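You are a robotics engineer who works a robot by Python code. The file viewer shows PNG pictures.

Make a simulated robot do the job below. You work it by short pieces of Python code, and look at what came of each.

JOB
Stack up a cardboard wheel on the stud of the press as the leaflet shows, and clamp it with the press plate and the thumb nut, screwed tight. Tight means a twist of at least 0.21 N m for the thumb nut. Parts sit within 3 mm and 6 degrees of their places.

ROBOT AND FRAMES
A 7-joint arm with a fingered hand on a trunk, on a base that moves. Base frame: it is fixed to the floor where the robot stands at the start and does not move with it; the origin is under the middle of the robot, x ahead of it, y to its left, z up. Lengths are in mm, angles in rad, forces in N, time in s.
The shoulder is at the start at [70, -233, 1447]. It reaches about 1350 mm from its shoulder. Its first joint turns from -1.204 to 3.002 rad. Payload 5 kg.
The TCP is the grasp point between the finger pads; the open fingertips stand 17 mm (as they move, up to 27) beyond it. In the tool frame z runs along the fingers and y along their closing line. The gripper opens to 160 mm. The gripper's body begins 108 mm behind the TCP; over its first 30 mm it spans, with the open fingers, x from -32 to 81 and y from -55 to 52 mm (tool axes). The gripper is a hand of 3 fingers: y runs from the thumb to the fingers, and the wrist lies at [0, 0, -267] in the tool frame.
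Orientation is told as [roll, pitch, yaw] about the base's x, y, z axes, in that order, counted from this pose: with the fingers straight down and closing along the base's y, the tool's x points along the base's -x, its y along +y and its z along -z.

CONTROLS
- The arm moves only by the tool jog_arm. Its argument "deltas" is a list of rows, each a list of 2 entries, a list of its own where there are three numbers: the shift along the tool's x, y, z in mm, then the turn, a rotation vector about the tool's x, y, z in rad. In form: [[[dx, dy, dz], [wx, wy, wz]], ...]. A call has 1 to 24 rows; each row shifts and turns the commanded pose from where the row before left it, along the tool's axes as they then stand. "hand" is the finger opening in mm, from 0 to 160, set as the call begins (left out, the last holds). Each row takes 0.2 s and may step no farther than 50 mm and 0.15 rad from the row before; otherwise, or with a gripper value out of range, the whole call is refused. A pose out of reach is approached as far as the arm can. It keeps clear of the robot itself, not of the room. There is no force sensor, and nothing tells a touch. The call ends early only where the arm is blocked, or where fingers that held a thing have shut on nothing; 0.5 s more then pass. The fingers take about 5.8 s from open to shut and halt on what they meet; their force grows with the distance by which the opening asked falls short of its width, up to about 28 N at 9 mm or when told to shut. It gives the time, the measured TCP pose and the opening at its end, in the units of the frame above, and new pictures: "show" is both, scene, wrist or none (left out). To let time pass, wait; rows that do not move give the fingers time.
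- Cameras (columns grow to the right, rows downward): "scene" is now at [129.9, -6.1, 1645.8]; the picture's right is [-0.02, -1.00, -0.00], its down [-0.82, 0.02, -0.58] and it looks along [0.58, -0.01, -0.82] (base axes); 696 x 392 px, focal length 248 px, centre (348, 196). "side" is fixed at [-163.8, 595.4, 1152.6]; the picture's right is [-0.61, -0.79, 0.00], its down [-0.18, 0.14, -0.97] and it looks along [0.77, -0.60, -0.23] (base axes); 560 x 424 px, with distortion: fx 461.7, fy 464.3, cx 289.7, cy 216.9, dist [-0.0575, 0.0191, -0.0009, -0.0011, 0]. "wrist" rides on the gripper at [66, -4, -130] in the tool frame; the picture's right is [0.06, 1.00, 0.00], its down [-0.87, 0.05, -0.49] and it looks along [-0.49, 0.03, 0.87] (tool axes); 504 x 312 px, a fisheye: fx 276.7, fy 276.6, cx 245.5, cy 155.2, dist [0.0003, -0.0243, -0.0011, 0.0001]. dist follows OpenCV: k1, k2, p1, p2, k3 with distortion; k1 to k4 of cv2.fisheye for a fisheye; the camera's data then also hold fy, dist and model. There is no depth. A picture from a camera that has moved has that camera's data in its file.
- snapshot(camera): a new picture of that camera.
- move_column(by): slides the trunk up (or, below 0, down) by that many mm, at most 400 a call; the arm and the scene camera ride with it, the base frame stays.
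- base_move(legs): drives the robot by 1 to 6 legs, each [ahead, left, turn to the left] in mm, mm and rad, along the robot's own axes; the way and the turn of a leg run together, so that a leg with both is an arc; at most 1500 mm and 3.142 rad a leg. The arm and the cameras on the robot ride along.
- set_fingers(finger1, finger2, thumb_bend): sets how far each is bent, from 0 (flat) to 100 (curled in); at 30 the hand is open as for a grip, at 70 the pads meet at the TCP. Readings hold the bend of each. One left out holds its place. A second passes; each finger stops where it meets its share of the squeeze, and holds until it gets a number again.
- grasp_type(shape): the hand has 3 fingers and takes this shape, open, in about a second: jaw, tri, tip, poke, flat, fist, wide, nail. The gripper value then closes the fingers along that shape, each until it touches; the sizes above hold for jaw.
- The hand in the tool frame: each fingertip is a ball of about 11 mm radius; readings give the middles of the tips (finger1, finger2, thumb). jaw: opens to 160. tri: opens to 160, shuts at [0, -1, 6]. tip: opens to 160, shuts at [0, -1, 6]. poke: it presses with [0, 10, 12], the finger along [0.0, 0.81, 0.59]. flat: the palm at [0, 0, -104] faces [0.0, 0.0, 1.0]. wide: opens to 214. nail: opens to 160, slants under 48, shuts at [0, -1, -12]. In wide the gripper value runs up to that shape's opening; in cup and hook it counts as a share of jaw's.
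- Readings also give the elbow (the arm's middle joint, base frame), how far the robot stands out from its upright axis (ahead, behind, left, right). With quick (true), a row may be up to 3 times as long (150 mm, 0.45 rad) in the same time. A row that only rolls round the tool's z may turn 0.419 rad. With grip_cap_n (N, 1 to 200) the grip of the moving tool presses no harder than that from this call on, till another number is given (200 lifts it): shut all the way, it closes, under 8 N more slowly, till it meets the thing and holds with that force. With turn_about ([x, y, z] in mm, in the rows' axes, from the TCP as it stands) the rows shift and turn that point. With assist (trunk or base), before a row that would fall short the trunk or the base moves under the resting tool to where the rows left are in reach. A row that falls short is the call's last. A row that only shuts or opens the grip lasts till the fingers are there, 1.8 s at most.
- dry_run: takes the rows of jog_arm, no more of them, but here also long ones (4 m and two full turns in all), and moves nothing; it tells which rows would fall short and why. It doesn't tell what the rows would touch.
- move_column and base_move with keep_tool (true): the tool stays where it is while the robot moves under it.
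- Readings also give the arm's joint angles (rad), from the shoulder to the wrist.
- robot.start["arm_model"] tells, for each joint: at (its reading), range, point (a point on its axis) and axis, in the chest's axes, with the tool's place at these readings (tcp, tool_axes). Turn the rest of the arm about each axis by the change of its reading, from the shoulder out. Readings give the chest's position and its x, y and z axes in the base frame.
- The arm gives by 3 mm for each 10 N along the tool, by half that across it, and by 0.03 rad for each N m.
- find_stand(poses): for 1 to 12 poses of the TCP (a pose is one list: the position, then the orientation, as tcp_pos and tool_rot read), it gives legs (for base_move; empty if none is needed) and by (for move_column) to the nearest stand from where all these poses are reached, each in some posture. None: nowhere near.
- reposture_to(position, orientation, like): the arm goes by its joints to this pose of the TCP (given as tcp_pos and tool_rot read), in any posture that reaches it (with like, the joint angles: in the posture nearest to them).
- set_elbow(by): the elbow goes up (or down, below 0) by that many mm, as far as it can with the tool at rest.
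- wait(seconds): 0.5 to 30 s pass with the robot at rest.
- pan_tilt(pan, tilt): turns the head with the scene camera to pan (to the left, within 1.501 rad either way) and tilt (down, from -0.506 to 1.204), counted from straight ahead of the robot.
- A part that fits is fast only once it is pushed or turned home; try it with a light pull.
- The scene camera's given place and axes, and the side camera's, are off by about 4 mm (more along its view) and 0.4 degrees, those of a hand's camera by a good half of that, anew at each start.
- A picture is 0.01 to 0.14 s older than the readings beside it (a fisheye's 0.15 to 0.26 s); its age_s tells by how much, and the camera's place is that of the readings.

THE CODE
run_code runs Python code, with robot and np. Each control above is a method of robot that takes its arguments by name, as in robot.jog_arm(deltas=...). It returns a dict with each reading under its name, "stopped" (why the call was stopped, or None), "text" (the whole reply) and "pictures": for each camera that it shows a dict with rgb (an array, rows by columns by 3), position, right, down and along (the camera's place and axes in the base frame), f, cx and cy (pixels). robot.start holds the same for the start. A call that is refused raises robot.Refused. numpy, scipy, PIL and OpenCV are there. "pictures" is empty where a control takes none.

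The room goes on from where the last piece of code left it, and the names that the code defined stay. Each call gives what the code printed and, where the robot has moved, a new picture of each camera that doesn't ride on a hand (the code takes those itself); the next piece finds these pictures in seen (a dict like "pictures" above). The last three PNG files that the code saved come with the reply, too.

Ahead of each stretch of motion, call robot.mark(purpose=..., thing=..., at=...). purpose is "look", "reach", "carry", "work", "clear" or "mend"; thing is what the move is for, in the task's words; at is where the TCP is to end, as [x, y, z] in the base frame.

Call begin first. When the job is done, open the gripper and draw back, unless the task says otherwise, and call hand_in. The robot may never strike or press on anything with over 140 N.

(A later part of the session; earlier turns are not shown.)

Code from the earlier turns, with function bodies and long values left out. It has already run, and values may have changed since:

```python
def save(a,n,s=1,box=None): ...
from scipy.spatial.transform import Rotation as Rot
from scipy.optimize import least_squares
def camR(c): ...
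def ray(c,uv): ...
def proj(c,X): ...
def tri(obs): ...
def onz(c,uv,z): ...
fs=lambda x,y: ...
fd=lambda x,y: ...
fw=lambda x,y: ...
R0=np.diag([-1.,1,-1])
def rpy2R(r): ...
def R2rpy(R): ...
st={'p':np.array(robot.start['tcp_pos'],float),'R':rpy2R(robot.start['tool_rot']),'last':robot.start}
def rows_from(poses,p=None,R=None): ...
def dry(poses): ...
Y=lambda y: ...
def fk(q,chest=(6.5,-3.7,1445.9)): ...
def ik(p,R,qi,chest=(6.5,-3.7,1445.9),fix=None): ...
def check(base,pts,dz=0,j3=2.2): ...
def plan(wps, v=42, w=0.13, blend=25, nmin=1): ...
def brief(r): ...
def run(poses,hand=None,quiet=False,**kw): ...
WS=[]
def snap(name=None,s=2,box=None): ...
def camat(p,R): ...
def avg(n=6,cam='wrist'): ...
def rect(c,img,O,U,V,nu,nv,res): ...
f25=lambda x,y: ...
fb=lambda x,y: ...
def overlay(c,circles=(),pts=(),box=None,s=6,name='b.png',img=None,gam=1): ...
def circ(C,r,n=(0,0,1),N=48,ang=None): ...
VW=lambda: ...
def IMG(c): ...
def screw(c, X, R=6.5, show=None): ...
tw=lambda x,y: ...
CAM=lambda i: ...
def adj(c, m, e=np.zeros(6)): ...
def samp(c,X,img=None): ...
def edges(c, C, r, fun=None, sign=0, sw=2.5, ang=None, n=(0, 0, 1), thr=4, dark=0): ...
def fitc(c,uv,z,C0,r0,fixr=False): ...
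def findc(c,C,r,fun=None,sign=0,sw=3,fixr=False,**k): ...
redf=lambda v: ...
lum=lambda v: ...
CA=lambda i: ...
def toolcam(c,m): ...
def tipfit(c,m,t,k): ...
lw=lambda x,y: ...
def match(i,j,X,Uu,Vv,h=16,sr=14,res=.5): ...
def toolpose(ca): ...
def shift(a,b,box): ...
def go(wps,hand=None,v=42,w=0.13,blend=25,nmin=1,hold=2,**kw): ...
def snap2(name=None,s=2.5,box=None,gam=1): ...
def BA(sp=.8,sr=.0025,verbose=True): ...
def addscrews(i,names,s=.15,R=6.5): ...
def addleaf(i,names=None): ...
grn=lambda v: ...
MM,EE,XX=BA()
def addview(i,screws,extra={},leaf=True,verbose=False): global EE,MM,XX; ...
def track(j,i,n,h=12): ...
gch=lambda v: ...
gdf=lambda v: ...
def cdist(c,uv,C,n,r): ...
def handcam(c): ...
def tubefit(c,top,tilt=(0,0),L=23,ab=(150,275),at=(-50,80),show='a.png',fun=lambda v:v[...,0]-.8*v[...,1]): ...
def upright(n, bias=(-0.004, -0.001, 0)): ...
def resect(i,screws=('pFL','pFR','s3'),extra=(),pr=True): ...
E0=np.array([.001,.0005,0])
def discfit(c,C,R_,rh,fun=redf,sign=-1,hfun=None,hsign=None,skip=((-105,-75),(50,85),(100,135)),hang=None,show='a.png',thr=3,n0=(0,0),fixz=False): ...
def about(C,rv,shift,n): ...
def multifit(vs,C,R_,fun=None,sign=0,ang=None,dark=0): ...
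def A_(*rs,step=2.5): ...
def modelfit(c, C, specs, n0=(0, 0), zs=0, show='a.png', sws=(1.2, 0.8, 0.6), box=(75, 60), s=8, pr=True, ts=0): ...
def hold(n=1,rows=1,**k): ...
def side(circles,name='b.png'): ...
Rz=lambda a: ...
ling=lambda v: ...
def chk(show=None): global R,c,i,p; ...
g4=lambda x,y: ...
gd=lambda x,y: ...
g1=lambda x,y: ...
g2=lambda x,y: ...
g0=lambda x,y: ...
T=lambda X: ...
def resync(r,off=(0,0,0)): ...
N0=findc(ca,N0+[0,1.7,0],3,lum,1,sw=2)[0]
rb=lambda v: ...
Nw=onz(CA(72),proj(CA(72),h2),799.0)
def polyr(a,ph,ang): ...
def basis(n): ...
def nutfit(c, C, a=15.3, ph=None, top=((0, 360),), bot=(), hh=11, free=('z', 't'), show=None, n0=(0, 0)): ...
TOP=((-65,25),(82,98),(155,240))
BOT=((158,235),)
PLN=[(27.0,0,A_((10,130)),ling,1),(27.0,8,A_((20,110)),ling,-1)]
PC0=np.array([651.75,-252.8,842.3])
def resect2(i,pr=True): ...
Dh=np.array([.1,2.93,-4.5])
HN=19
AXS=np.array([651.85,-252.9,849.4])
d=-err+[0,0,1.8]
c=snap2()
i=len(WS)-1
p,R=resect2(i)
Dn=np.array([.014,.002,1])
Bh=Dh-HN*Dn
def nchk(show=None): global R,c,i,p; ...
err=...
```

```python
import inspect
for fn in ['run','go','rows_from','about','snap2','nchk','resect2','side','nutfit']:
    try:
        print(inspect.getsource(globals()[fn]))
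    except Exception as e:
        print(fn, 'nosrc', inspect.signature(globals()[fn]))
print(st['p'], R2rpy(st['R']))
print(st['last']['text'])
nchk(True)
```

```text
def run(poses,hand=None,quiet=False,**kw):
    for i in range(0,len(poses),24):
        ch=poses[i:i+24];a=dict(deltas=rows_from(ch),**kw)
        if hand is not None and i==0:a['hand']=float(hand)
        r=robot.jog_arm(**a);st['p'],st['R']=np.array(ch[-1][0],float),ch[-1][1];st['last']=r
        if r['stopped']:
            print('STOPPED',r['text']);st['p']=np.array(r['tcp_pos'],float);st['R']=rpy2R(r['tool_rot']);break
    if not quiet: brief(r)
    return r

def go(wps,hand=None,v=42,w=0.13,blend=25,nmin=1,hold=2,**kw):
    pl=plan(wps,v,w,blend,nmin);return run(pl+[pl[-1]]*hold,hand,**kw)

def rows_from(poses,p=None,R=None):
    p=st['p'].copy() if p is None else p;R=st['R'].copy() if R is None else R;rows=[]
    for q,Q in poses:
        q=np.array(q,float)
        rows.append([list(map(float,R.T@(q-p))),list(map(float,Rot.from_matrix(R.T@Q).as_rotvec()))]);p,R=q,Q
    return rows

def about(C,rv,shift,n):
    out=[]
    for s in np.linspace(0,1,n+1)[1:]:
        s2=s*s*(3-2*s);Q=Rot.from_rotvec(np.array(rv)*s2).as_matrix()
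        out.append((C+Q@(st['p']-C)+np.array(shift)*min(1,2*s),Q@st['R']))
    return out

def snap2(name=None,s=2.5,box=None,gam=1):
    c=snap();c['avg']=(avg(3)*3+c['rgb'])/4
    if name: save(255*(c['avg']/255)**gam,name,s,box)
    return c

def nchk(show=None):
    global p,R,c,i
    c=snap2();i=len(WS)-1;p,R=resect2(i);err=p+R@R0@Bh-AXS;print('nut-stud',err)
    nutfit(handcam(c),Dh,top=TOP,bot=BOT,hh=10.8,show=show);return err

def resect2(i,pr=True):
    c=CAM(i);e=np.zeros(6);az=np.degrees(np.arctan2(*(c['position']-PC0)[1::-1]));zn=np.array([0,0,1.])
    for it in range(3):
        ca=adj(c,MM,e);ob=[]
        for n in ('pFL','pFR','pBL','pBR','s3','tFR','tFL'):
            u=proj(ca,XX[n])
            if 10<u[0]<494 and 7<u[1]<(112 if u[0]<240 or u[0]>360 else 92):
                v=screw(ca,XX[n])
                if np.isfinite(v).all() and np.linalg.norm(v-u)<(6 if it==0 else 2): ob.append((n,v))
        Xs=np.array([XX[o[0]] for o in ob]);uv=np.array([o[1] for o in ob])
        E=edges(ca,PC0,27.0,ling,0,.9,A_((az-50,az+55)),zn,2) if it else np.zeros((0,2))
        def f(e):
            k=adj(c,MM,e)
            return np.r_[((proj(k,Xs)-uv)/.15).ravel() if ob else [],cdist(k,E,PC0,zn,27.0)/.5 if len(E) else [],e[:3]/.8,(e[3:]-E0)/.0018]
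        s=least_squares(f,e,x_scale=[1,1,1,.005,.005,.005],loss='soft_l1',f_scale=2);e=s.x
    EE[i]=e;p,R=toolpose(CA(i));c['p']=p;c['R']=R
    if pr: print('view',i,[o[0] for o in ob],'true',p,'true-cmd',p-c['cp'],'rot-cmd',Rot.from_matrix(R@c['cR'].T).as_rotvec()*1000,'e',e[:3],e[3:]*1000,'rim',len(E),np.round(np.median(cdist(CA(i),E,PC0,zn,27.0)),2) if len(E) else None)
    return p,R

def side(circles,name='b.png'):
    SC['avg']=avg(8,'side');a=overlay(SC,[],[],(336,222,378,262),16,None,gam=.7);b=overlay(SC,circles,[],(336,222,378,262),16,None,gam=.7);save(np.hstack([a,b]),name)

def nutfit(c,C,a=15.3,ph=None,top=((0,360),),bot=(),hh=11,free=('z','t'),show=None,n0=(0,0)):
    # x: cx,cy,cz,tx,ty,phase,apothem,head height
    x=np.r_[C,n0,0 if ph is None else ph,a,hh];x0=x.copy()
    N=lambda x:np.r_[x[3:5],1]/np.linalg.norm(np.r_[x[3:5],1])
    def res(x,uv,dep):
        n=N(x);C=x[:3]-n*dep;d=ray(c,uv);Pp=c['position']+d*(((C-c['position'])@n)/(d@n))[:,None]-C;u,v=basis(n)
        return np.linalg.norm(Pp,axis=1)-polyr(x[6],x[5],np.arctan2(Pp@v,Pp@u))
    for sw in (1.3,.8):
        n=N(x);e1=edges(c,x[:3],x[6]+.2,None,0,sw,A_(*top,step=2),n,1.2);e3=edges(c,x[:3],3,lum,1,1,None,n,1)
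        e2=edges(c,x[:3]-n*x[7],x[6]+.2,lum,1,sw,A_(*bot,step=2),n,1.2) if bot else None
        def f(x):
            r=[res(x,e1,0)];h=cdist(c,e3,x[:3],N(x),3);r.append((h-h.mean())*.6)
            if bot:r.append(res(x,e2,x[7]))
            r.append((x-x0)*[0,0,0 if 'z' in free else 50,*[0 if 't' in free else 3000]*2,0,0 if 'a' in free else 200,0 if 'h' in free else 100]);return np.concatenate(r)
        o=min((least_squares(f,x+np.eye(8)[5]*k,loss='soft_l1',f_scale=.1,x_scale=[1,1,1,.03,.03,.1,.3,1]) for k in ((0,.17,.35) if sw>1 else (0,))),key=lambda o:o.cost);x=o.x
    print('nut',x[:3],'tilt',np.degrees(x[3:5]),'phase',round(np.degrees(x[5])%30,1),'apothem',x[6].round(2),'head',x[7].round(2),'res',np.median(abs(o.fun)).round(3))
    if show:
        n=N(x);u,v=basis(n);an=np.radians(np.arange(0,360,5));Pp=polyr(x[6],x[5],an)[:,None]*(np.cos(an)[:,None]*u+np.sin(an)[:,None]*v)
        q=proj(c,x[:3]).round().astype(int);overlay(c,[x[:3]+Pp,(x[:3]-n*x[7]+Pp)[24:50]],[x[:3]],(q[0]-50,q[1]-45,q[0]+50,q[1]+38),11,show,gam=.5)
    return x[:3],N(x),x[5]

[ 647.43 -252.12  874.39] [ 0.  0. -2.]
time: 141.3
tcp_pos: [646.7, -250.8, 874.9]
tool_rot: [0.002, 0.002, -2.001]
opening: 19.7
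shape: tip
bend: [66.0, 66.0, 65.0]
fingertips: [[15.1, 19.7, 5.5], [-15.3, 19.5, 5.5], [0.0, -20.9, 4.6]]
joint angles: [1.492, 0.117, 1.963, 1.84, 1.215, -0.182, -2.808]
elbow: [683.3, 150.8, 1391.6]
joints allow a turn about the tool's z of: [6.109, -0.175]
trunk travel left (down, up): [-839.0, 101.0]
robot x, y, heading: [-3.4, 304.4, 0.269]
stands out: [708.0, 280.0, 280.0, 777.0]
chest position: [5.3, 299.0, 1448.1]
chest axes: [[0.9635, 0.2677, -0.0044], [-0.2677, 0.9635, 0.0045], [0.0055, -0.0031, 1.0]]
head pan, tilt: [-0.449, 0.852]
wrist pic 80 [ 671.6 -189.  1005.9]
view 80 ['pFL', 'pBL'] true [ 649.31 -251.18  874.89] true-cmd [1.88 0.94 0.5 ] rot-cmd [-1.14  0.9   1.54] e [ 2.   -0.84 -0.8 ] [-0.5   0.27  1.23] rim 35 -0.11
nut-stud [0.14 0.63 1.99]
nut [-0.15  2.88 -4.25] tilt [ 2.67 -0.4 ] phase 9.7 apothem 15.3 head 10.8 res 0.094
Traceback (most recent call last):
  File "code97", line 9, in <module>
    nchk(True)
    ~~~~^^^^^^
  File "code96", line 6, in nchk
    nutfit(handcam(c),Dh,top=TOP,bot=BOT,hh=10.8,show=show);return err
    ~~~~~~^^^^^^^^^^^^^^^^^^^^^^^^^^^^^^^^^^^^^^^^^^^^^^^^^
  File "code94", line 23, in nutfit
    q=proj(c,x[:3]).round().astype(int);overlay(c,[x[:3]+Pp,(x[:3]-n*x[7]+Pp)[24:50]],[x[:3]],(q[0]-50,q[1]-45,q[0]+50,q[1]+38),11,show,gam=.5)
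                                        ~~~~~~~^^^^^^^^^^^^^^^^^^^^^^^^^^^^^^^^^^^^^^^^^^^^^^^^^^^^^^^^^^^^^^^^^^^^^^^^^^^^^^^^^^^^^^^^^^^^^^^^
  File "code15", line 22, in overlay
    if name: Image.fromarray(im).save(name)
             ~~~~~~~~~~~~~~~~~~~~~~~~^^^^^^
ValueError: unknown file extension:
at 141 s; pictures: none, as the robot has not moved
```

```python
c=snap2('a.png',2.2)
side([], 'b.png')
print(Dh,Dn,Bh)
```

```text
wrist pic 81 [ 671.6 -189.  1005.9]
[ 0.1   2.93 -4.5 ] [0.01 0.   1.  ] [ -0.17   2.89 -23.5 ]
at 141 s; pictures: a.png, b.png
```

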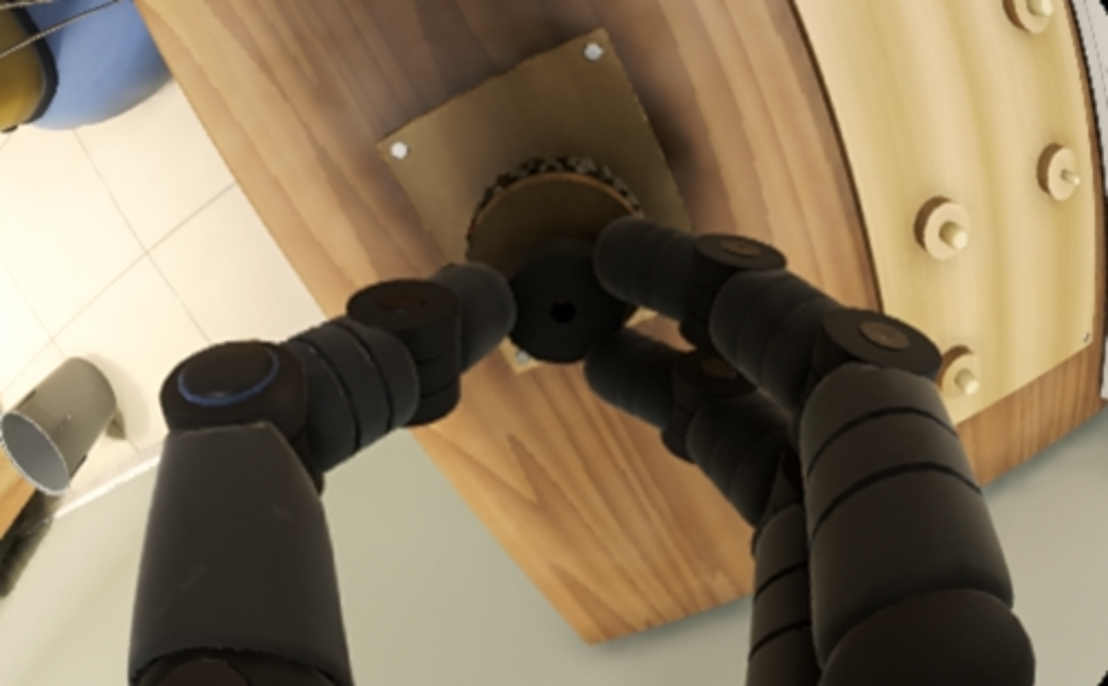

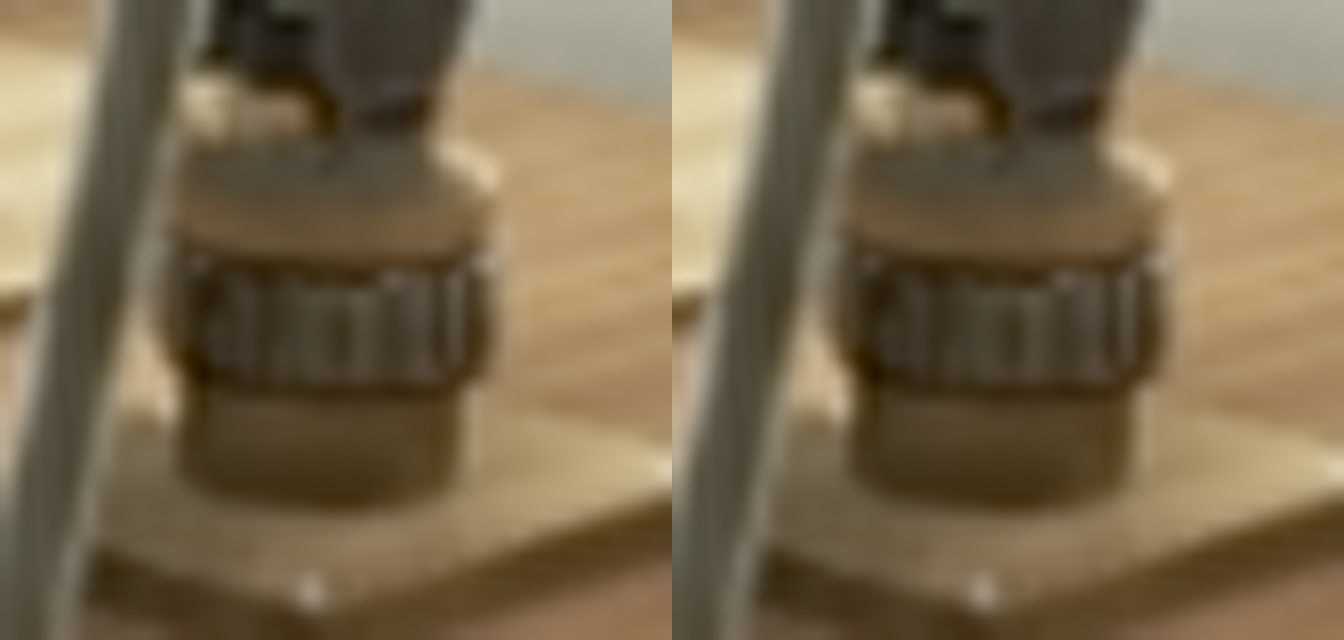

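```python
q=st['p']+[0,-0.4,-2.5]
r=run([(q,st['R'])]*2)
err=nchk('a.png'); side([],'b.png')
```

```text
t 141.8 tcp [647.4, -250.9, 871.7] [0.0, 0.002, -2.001] open 19.6 tips [[14.8, 19.8, 5.8], [-15.3, 19.5, 5.5], [0.0, -20.9, 4.6]] stop None | cmd [ 647.43 -252.52  871.89] [0.0, 0.0, -2.003] q [1.489, 0.117, 1.967, 1.836, 1.213, -0.185, -2.805]
wrist pic 82 [ 673.4 -189.6 1001.8]
view 82 ['pFL', 'pBL'] true [ 649.55 -251.58  872.9 ] true-cmd [2.12 0.94 1.01] rot-cmd [-0.41  1.6   2.04] e [ 0.49 -0.72  1.34] [0.32 1.45 0.87] rim 35 -0.08
nut-stud [ 0.36  0.25 -0.  ]
nut [-0.26  2.88 -4.06] tilt [2.76 0.08] phase 8.8 apothem 15.3 head 10.8 res 0.079
at 142 s; pictures: scene, side, a.png, b.png
```

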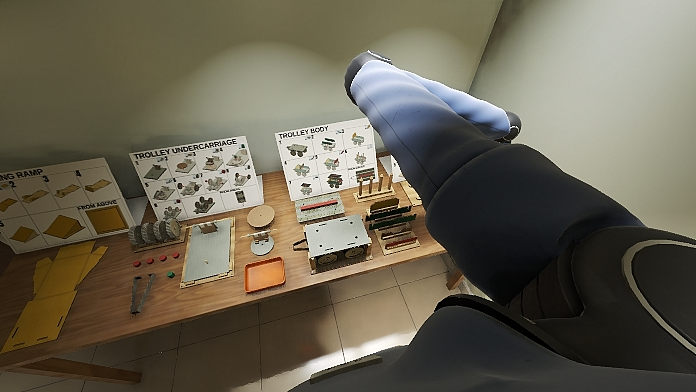

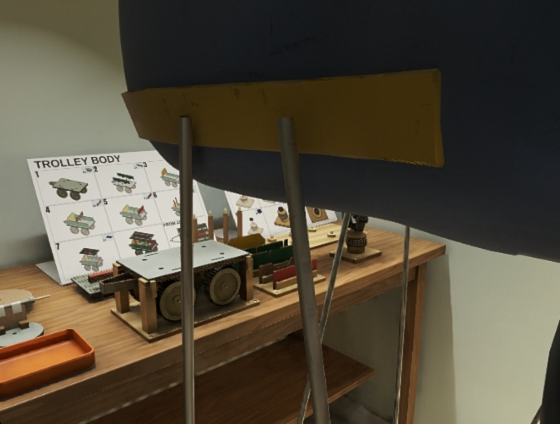

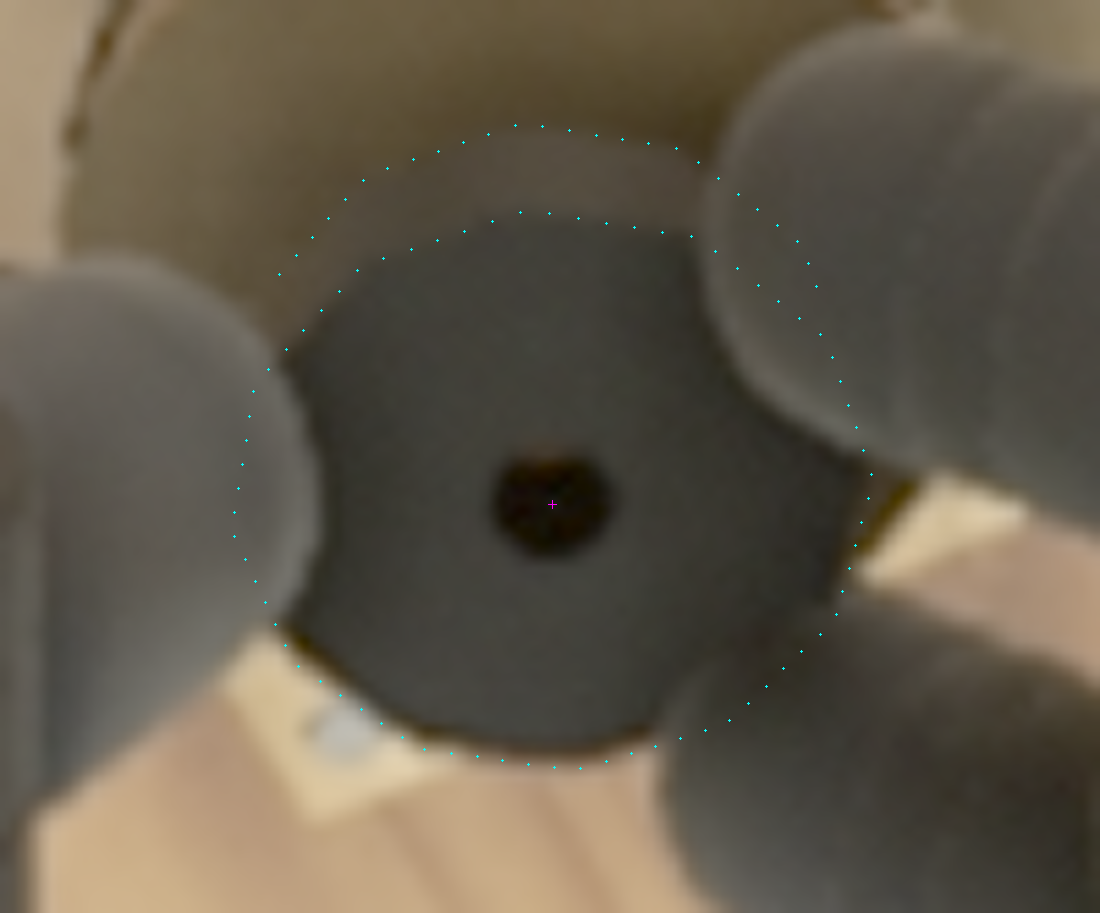

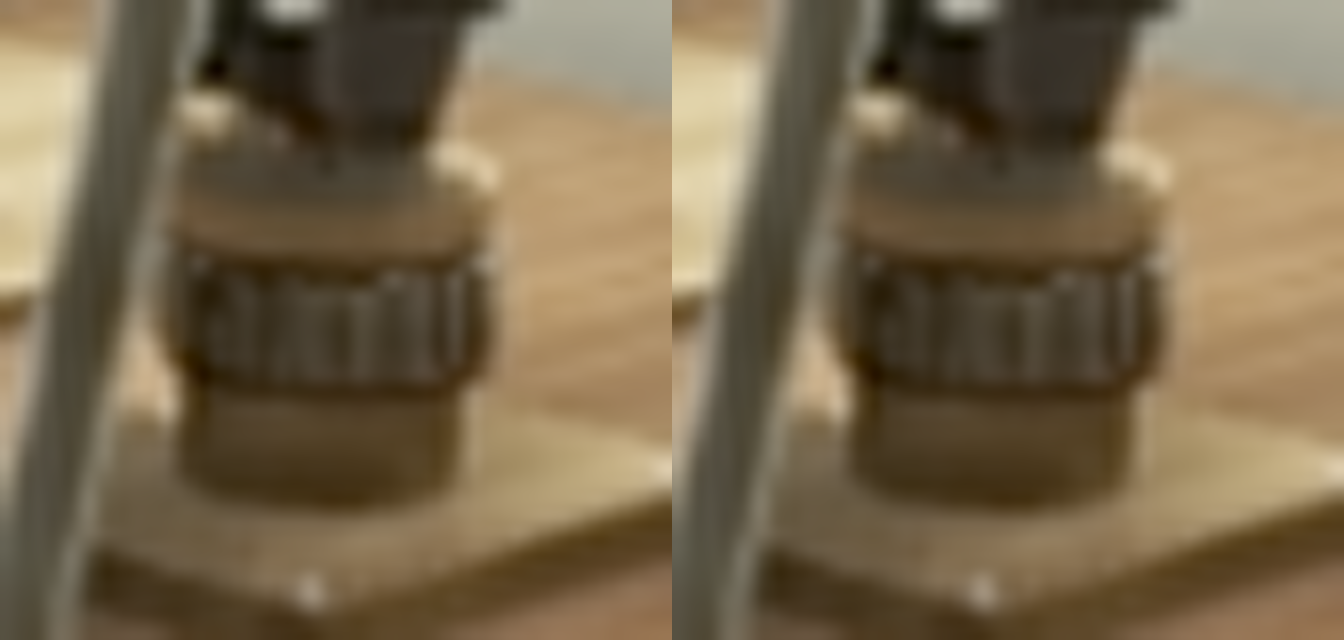

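```python
q=st['p']+[-0.15,-0.1,-1.5]
r=run([(q,st['R'])]*2)
err=nchk('a.png'); side([],'b.png')
```

```text
t 142.3 tcp [647.6, -251.0, 871.5] [0.002, 0.002, -2.001] open 19.5 tips [[14.8, 19.8, 5.8], [-15.3, 19.5, 5.5], [0.0, -20.9, 4.6]] stop None | cmd [ 647.28 -252.62  870.39] [0.0, 0.0, -2.003] q [1.487, 0.119, 1.967, 1.834, 1.215, -0.185, -2.805]
wrist pic 83 [ 673.4 -189.7 1001.7]
view 83 ['pFL', 'pBL'] true [ 649.48 -251.16  870.98] true-cmd [2.2  1.46 0.59] rot-cmd [-1.01  0.7   2.18] e [ 0.3  -0.12 -0.5 ] [-0.07  1.15  0.47] rim 37 -0.13
nut-stud [ 0.31  0.66 -1.92]
nut [ 0.21  2.66 -5.29] tilt [ 1.28 -1.16] phase 9.2 apothem 15.3 head 10.8 res 0.09
at 142 s; pictures: scene, side, a.png, b.png
```

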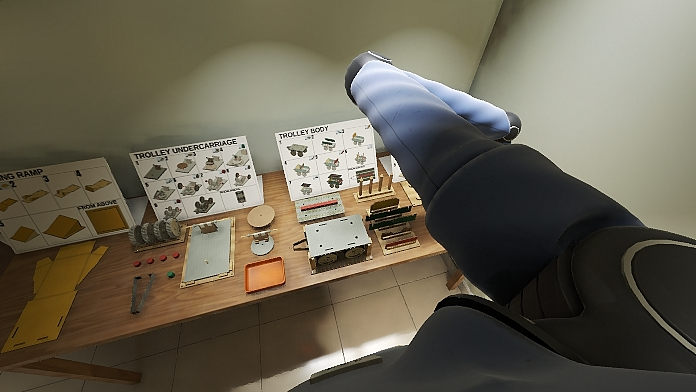

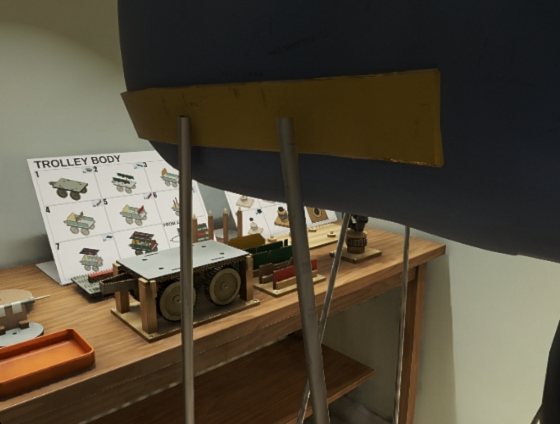

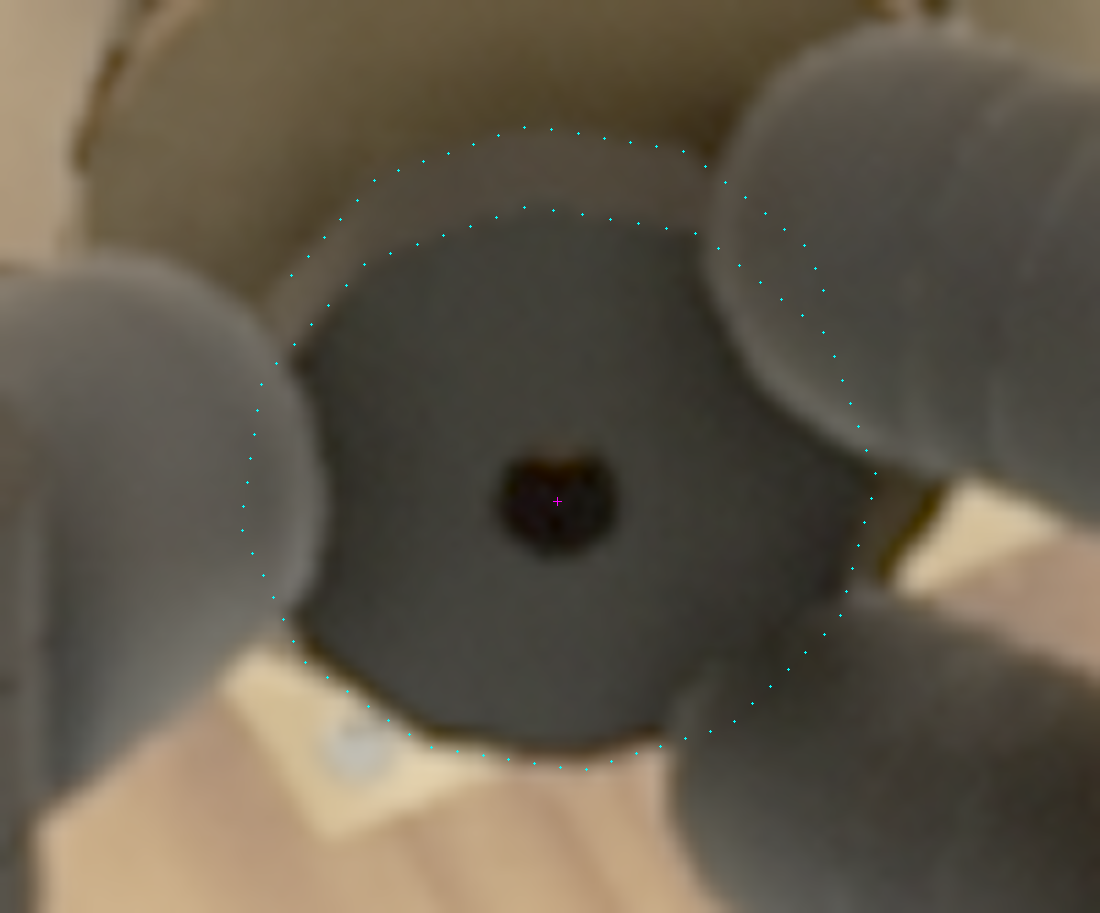

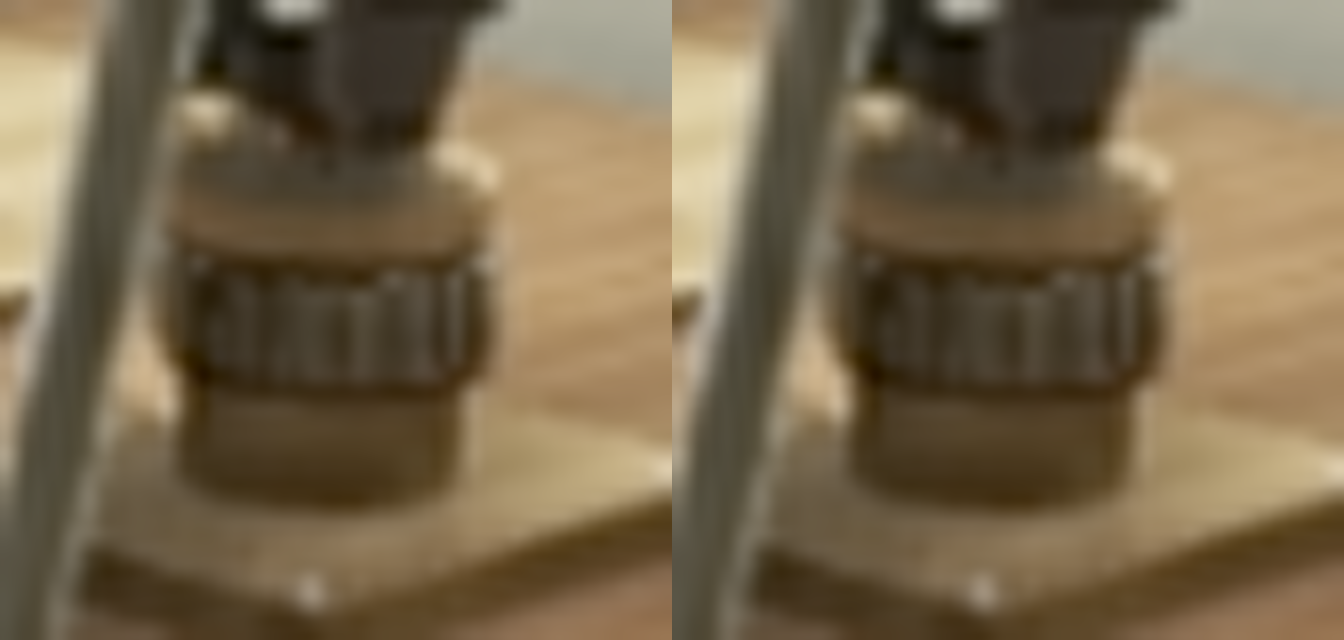

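```python
for k in (79,80,81,82,83):
    nutfit(handcam(WS[k]),Dh,top=TOP,bot=BOT,hh=10.8,free=('t',))
def holec(c):
    a=c['avg'].mean(2);q=proj(handcam(c),Dh).round().astype(int);s=a[q[1]-10:q[1]+11,q[0]-10:q[0]+11]
    bg=np.median(np.r_[s[0],s[-1],s[:,0],s[:,-1]]);w=np.clip(bg*0.85-s,0,None);yy,xx=np.mgrid[-10:11,-10:11]
    return q+np.array([(w*xx).sum(),(w*yy).sum()])/w.sum()
for k in range(76,84): print(k,holec(WS[k]))
d=(WS[83]['avg']-WS[81]['avg'])[80:190,190:330]
save(np.clip(128+d*12,0,255),'a.png',7)
```

```text
nut [-0.02  2.88 -4.5 ] tilt [2.88 0.7 ] phase 11.1 apothem 15.3 head 10.8 res 0.081
nut [-0.03  2.89 -4.5 ] tilt [ 2.46 -0.38] phase 9.5 apothem 15.3 head 10.8 res 0.093
nut [-0.02  2.92 -4.5 ] tilt [2.67 0.13] phase 8.6 apothem 15.3 head 10.8 res 0.073
nut [-0.05  2.9  -4.5 ] tilt [2.39 0.29] phase 8.9 apothem 15.3 head 10.8 res 0.084
nut [-0.18  2.62 -4.5 ] tilt [ 2.02 -0.74] phase 9.5 apothem 15.3 head 10.8 res 0.084
76 [256.   141.46]
77 [255.9  141.51]
78 [256.05 141.47]
79 [255.88 141.46]
80 [255.93 141.48]
81 [255.92 141.46]
82 [256.01 141.39]
83 [255.43 141.27]
at 142 s; pictures: a.png
```

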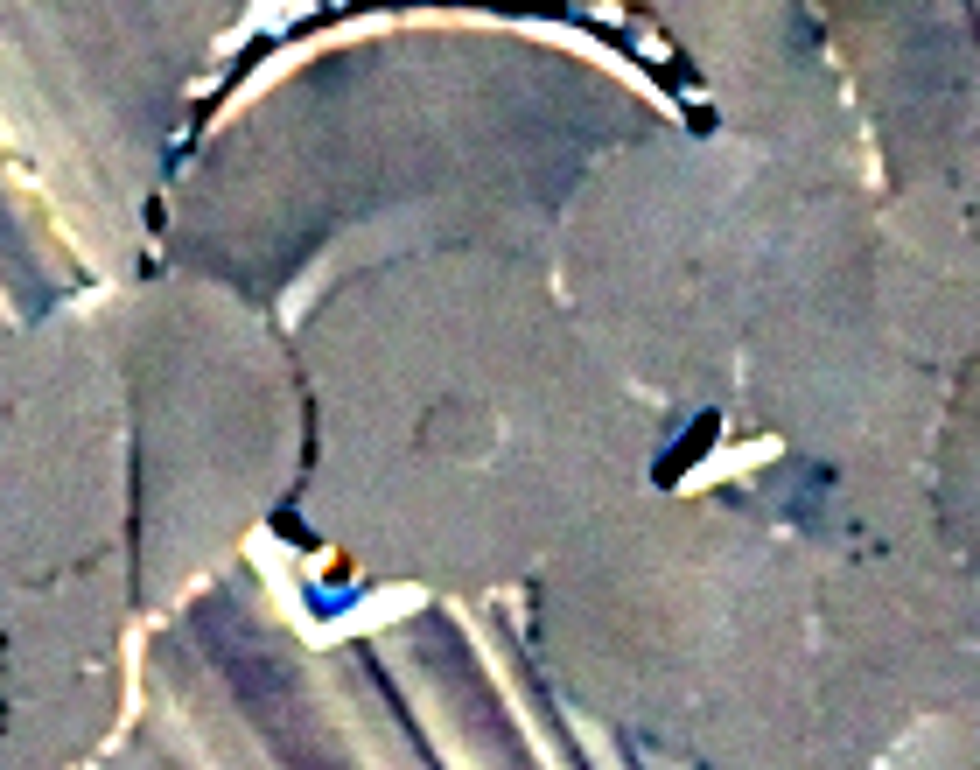

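```python
import datetime; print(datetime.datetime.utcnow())
OFF=np.array([-0.4,2.8,0.])   # stud axis in the hand frame
st['yaw']=-2.003185307179586 if 'yaw' not in st else st['yaw']
st['yaw']=R2rpy(st['R'])[2]
CC=st['p']+Rz(st['yaw'])@OFF; print(CC)
def helix(ang,dz,n,dc=(0,0),off=None):
    global CC,OFF
    out=[];y0=st['yaw'];C0=CC.copy();C0[2]=st['p'][2];o0=OFF.copy();o1=OFF if off is None else np.array(off,float)
    for s in np.linspace(0,1,n+1)[1:]:
        y=y0-ang*s;C=C0+np.r_[dc,dz]*s;out.append((C-Rz(y)@(o0+(o1-o0)*s),Y(y)))
    CC=C;OFF=o1;st['yaw']=y;return out
LOG=[]
def chk(show=None):
    global p,R,c,i
    c=snap2();i=len(WS)-1;p,R=resect2(i);Rh=R@R0
    sh=Rh.T@(np.r_[AXS[:2],p[2]-4.5]-p);print('yaw',round(st['yaw'],3),'stud in hand',sh,'hole px',holec(c))
    o=nutfit(handcam(c),Dh,top=TOP,bot=BOT,hh=10.8,show=show,free=('t',))
    LOG.append((i,st['yaw'],st['p'].copy(),p.copy(),sh,holec(c),o,np.array(st['last']['tcp_pos']),np.array(st['last']['tool_rot'])))
robot.mark(purpose='work',thing='thumb nut',at=[650.,-253.,866.])
h=helix(0.75,-0.8,5,dc=(0,-0.2))
r=run(h+[h[-1]]); chk('a.png')
```

```text
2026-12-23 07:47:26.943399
[ 649.99 -253.43  870.39]
t 143.7 tcp [649.9, -250.6, 871.3] [-0.003, 0.003, -2.75] open 19.9 tips [[14.8, 19.8, 5.8], [-15.1, 19.1, 5.2], [0.0, -20.9, 4.6]] stop None | cmd [ 648.56 -251.19  869.59] [0.0, 0.0, -2.753] q [1.56, 0.154, 2.042, 1.841, 1.121, -0.138, -2.087]
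wrist pic 84 [ 709.6 -220.4 1001.1]
view 84 ['pBL', 'pBR', 's3', 'tFR'] true [ 651.55 -250.65  871.1 ] true-cmd [2.99 0.54 1.51] rot-cmd [ 3.96  6.31 66.24] e [0.01 1.31 0.05] [-1.14  7.06 65.12] rim 37 -0.26
yaw -2.753 stud in hand [ 0.7   2.18 -4.49] hole px [255.33 141.19]
Traceback (most recent call last):
  File "code94", line 19, in <genexpr>
    o=min((least_squares(f,x+np.eye(8)[5]*k,loss='soft_l1',f_scale=.1,x_scale=[1,1,1,.03,.03,.1,.3,1]) for k in ((0,.17,.35) if sw>1 else (0,))),key=lambda o:o.cost);x=o.x
           ~~~~~~~~~~~~~^^^^^^^^^^^^^^^^^^^^^^^^^^^^^^^^^^^^^^^^^^^^^^^^^^^^^^^^^^^^^^^^^^^^^^^^^^^^^^
  File "code94", line 17, in f
    if bot:r.append(res(x,e2,x[7]))
                    ~~~^^^^^^^^^^^
  File "code94", line 10, in res
    n=N(x);C=x[:3]-n*dep;d=ray(c,uv);Pp=c['position']+d*(((C-c['position'])@n)/(d@n))[:,None]-C;u,v=basis(n)
                           ~~~^^^^^^
  File "code2", line 15, in ray
    q=q.reshape(-1,2); d=np.c_[q,np.ones(len(q))]@camR(c).T
      ^^^^^^^^^
AttributeError: 'NoneType' object has no attribute 'reshape'
at 144 s; pictures: scene, side
```

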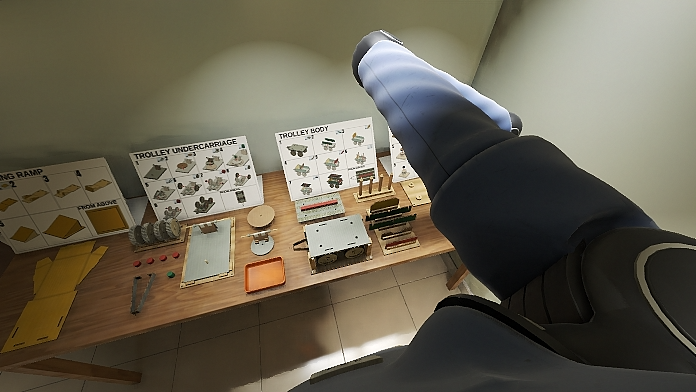

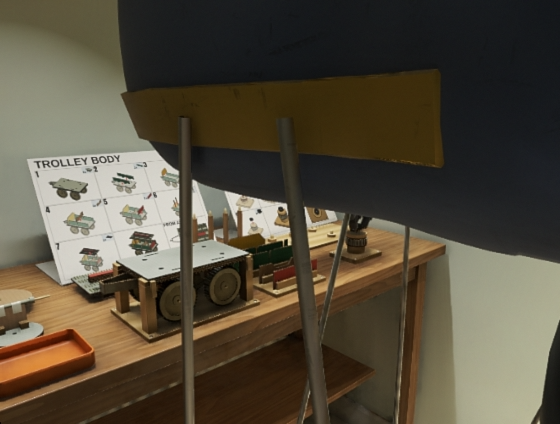

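```python
import time
time.sleep(0.5)
c=snap2('a.png',2.2,gam=.7);print(c.get('age_s'));i=len(WS)-1;p,R=resect2(i);print(holec(c)); side([],'b.png')
```

```text
wrist pic 85 [ 709.6 -220.4 1001.1]
0.213
view 85 ['pBL', 'pBR', 's3', 'tFR'] true [ 651.56 -250.59  871.1 ] true-cmd [2.99 0.6  1.52] rot-cmd [ 3.68  6.46 66.07] e [0.04 1.4  0.03] [-1.43  7.2  64.95] rim 37 -0.23
[255.29 141.21]
at 144 s; pictures: a.png, b.png
```

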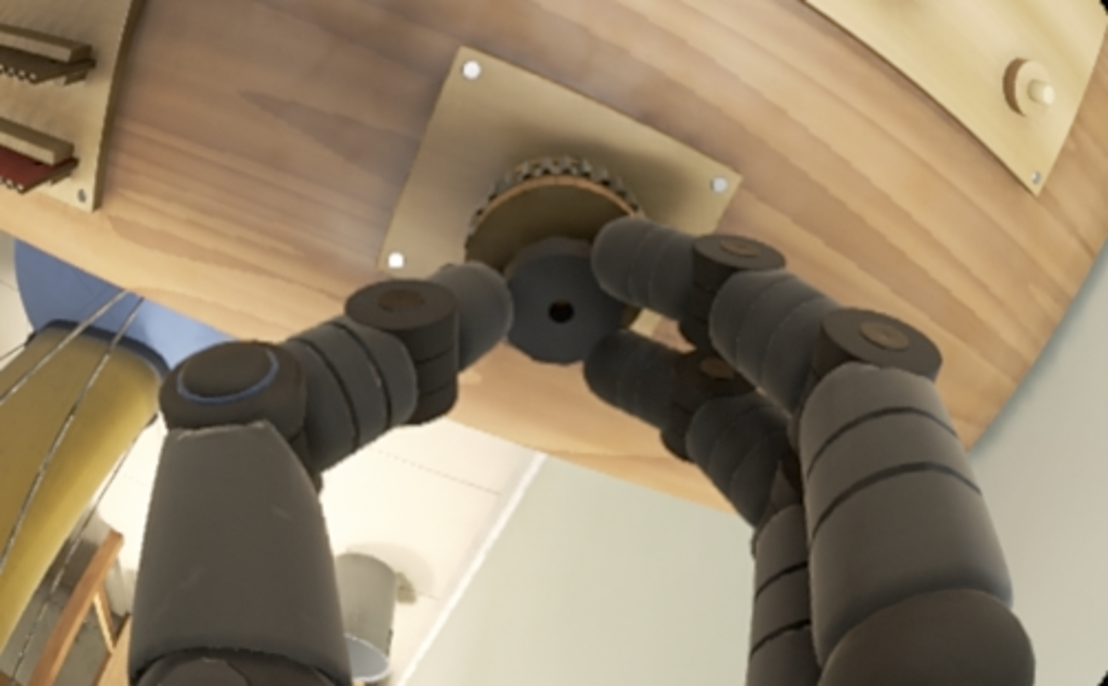

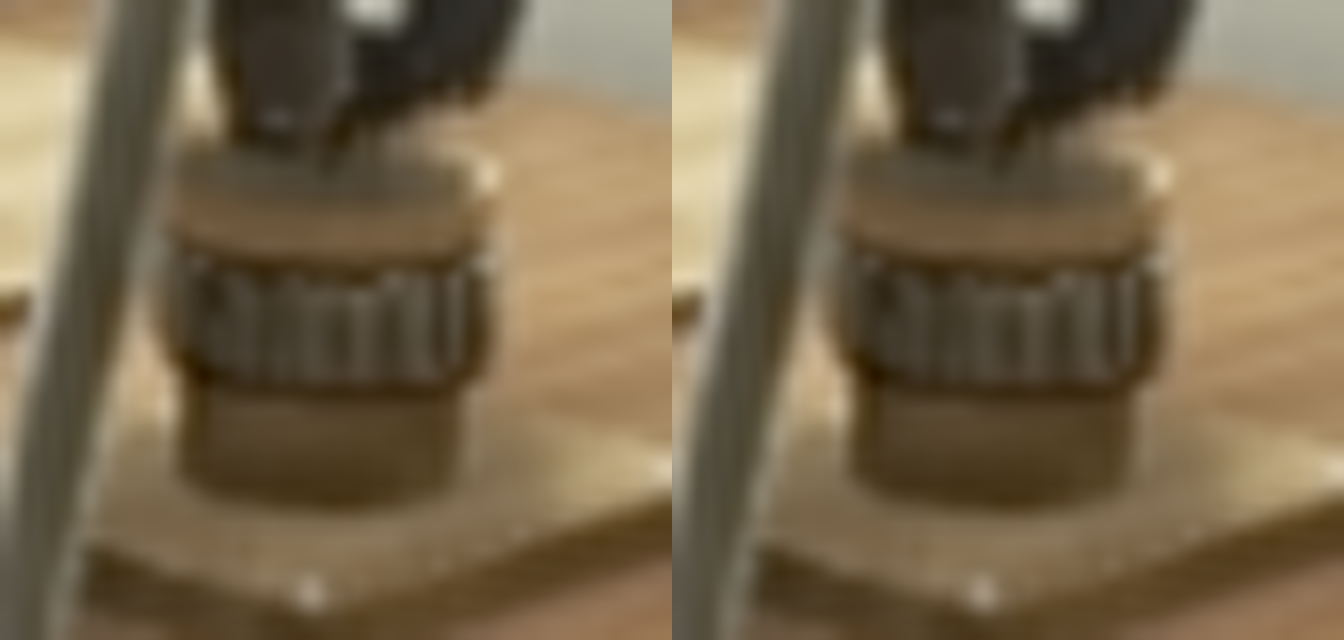

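```python
def chk(show=None):
    global p,R,c,i
    c=snap2();i=len(WS)-1;p,R=resect2(i);Rh=R@R0
    sh=Rh.T@(np.r_[AXS[:2],p[2]-4.5]-p);print('yaw',round(st['yaw'],3),'stud in hand',sh,'hole px',holec(c))
    try:o=nutfit(handcam(c),Dh,top=TOP,bot=(),hh=10.8,show=show,free=())
    except Exception as e:o=None;print('nutfit failed')
    LOG.append((i,st['yaw'],st['p'].copy(),p.copy(),sh,holec(c),o,np.array(st['last']['tcp_pos']),np.array(st['last']['tool_rot'])))
h=helix(1.19,-0.2,8)
r=run(h+[h[-1]]*2); chk('a.png')
```

```text
t 145.7 tcp [653.0, -250.1, 871.5] [0.001, -0.002, 2.338] open 19.5 tips [[14.8, 19.8, 5.8], [-14.8, 18.4, 6.1], [-0.2, -22.0, 5.4]] stop None | cmd [ 651.73 -251.4   869.39] [0.0, 0.0, 2.34] q [1.677, 0.222, 2.168, 1.847, 0.946, -0.059, -0.942]
wrist pic 86 [ 700.9 -294.9 1000.6]
view 86 ['pFR', 'pBR'] true [ 653.89 -252.23  870.12] true-cmd [ 2.16 -0.83  0.74] rot-cmd [ 2.77  2.66 -0.43] e [ 1.6  -2.4  -0.43] [-0.32 -0.24  2.1 ] rim 29 -0.06
yaw -3.943 stud in hand [ 0.92  1.93 -4.5 ] hole px [254.32 141.92]
nut [ 0.28  2.18 -4.5 ] tilt [ 0. -0.] phase 10.0 apothem 15.3 head 10.8 res 0.053
at 146 s; pictures: scene, side, a.png
```

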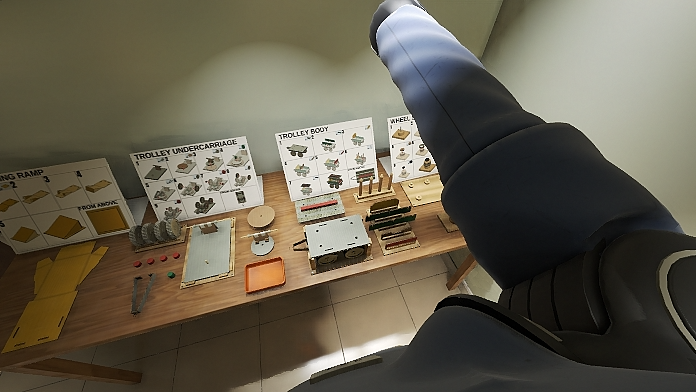

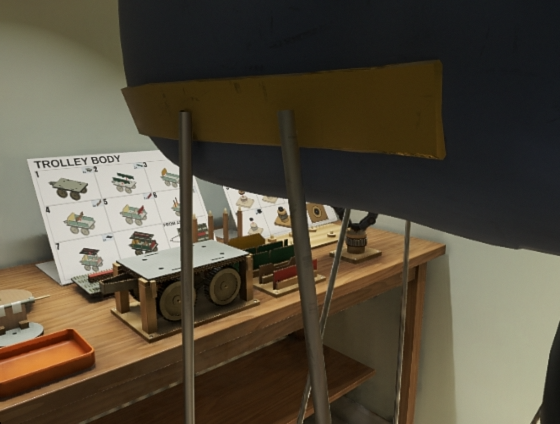

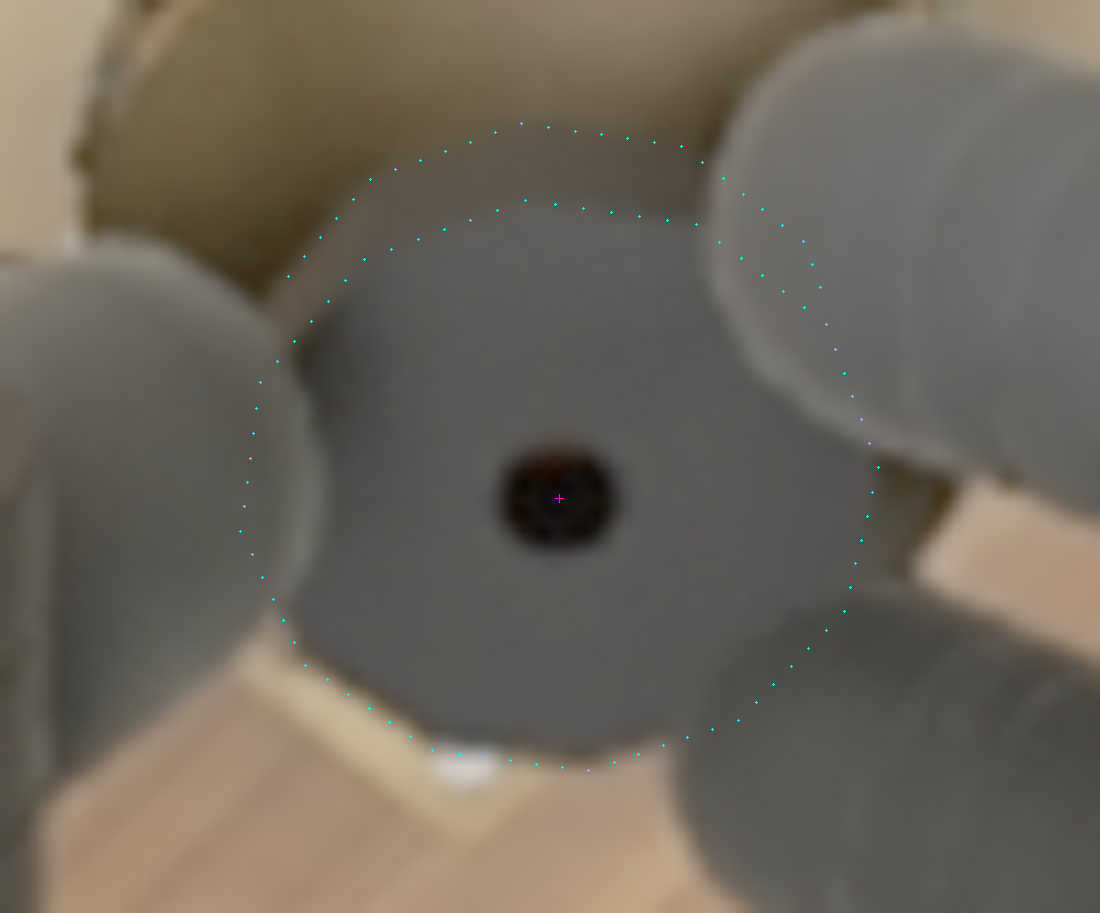

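```python
h=helix(1.93,-0.5,13,off=(-0.3,2.6,0))
r=run(h+[h[-1]]*2); chk('a.png'); side([],'b.png')
```

```text
t 149.0 tcp [651.1, -254.9, 870.1] [0.006, 0.001, 0.407] open 19.7 tips [[14.8, 19.8, 5.8], [-15.0, 20.2, 5.7], [-0.5, -21.7, 5.3]] stop None | cmd [ 651.3  -255.9   868.89] [0.0, 0.0, 0.41] q [1.871, 0.374, 2.351, 1.869, 0.651, 0.04, 0.859]
wrist pic 87 [ 593.6 -285.  1001.2]
view 87 ['pFL', 'pFR'] true [ 651.91 -255.74  870.27] true-cmd [0.61 0.15 1.38] rot-cmd [ 3.    2.88 -3.24] e [-0.23 -0.44 -0.55] [-0.3   2.24  0.52] rim 41 0.06
yaw -5.873 stud in hand [ 1.08  2.62 -4.51] hole px [255.49 142.21]
nut [ 0.32  2.84 -4.5 ] tilt [0. 0.] phase 10.2 apothem 15.3 head 10.8 res 0.097
at 149 s; pictures: scene, side, a.png, b.png
```

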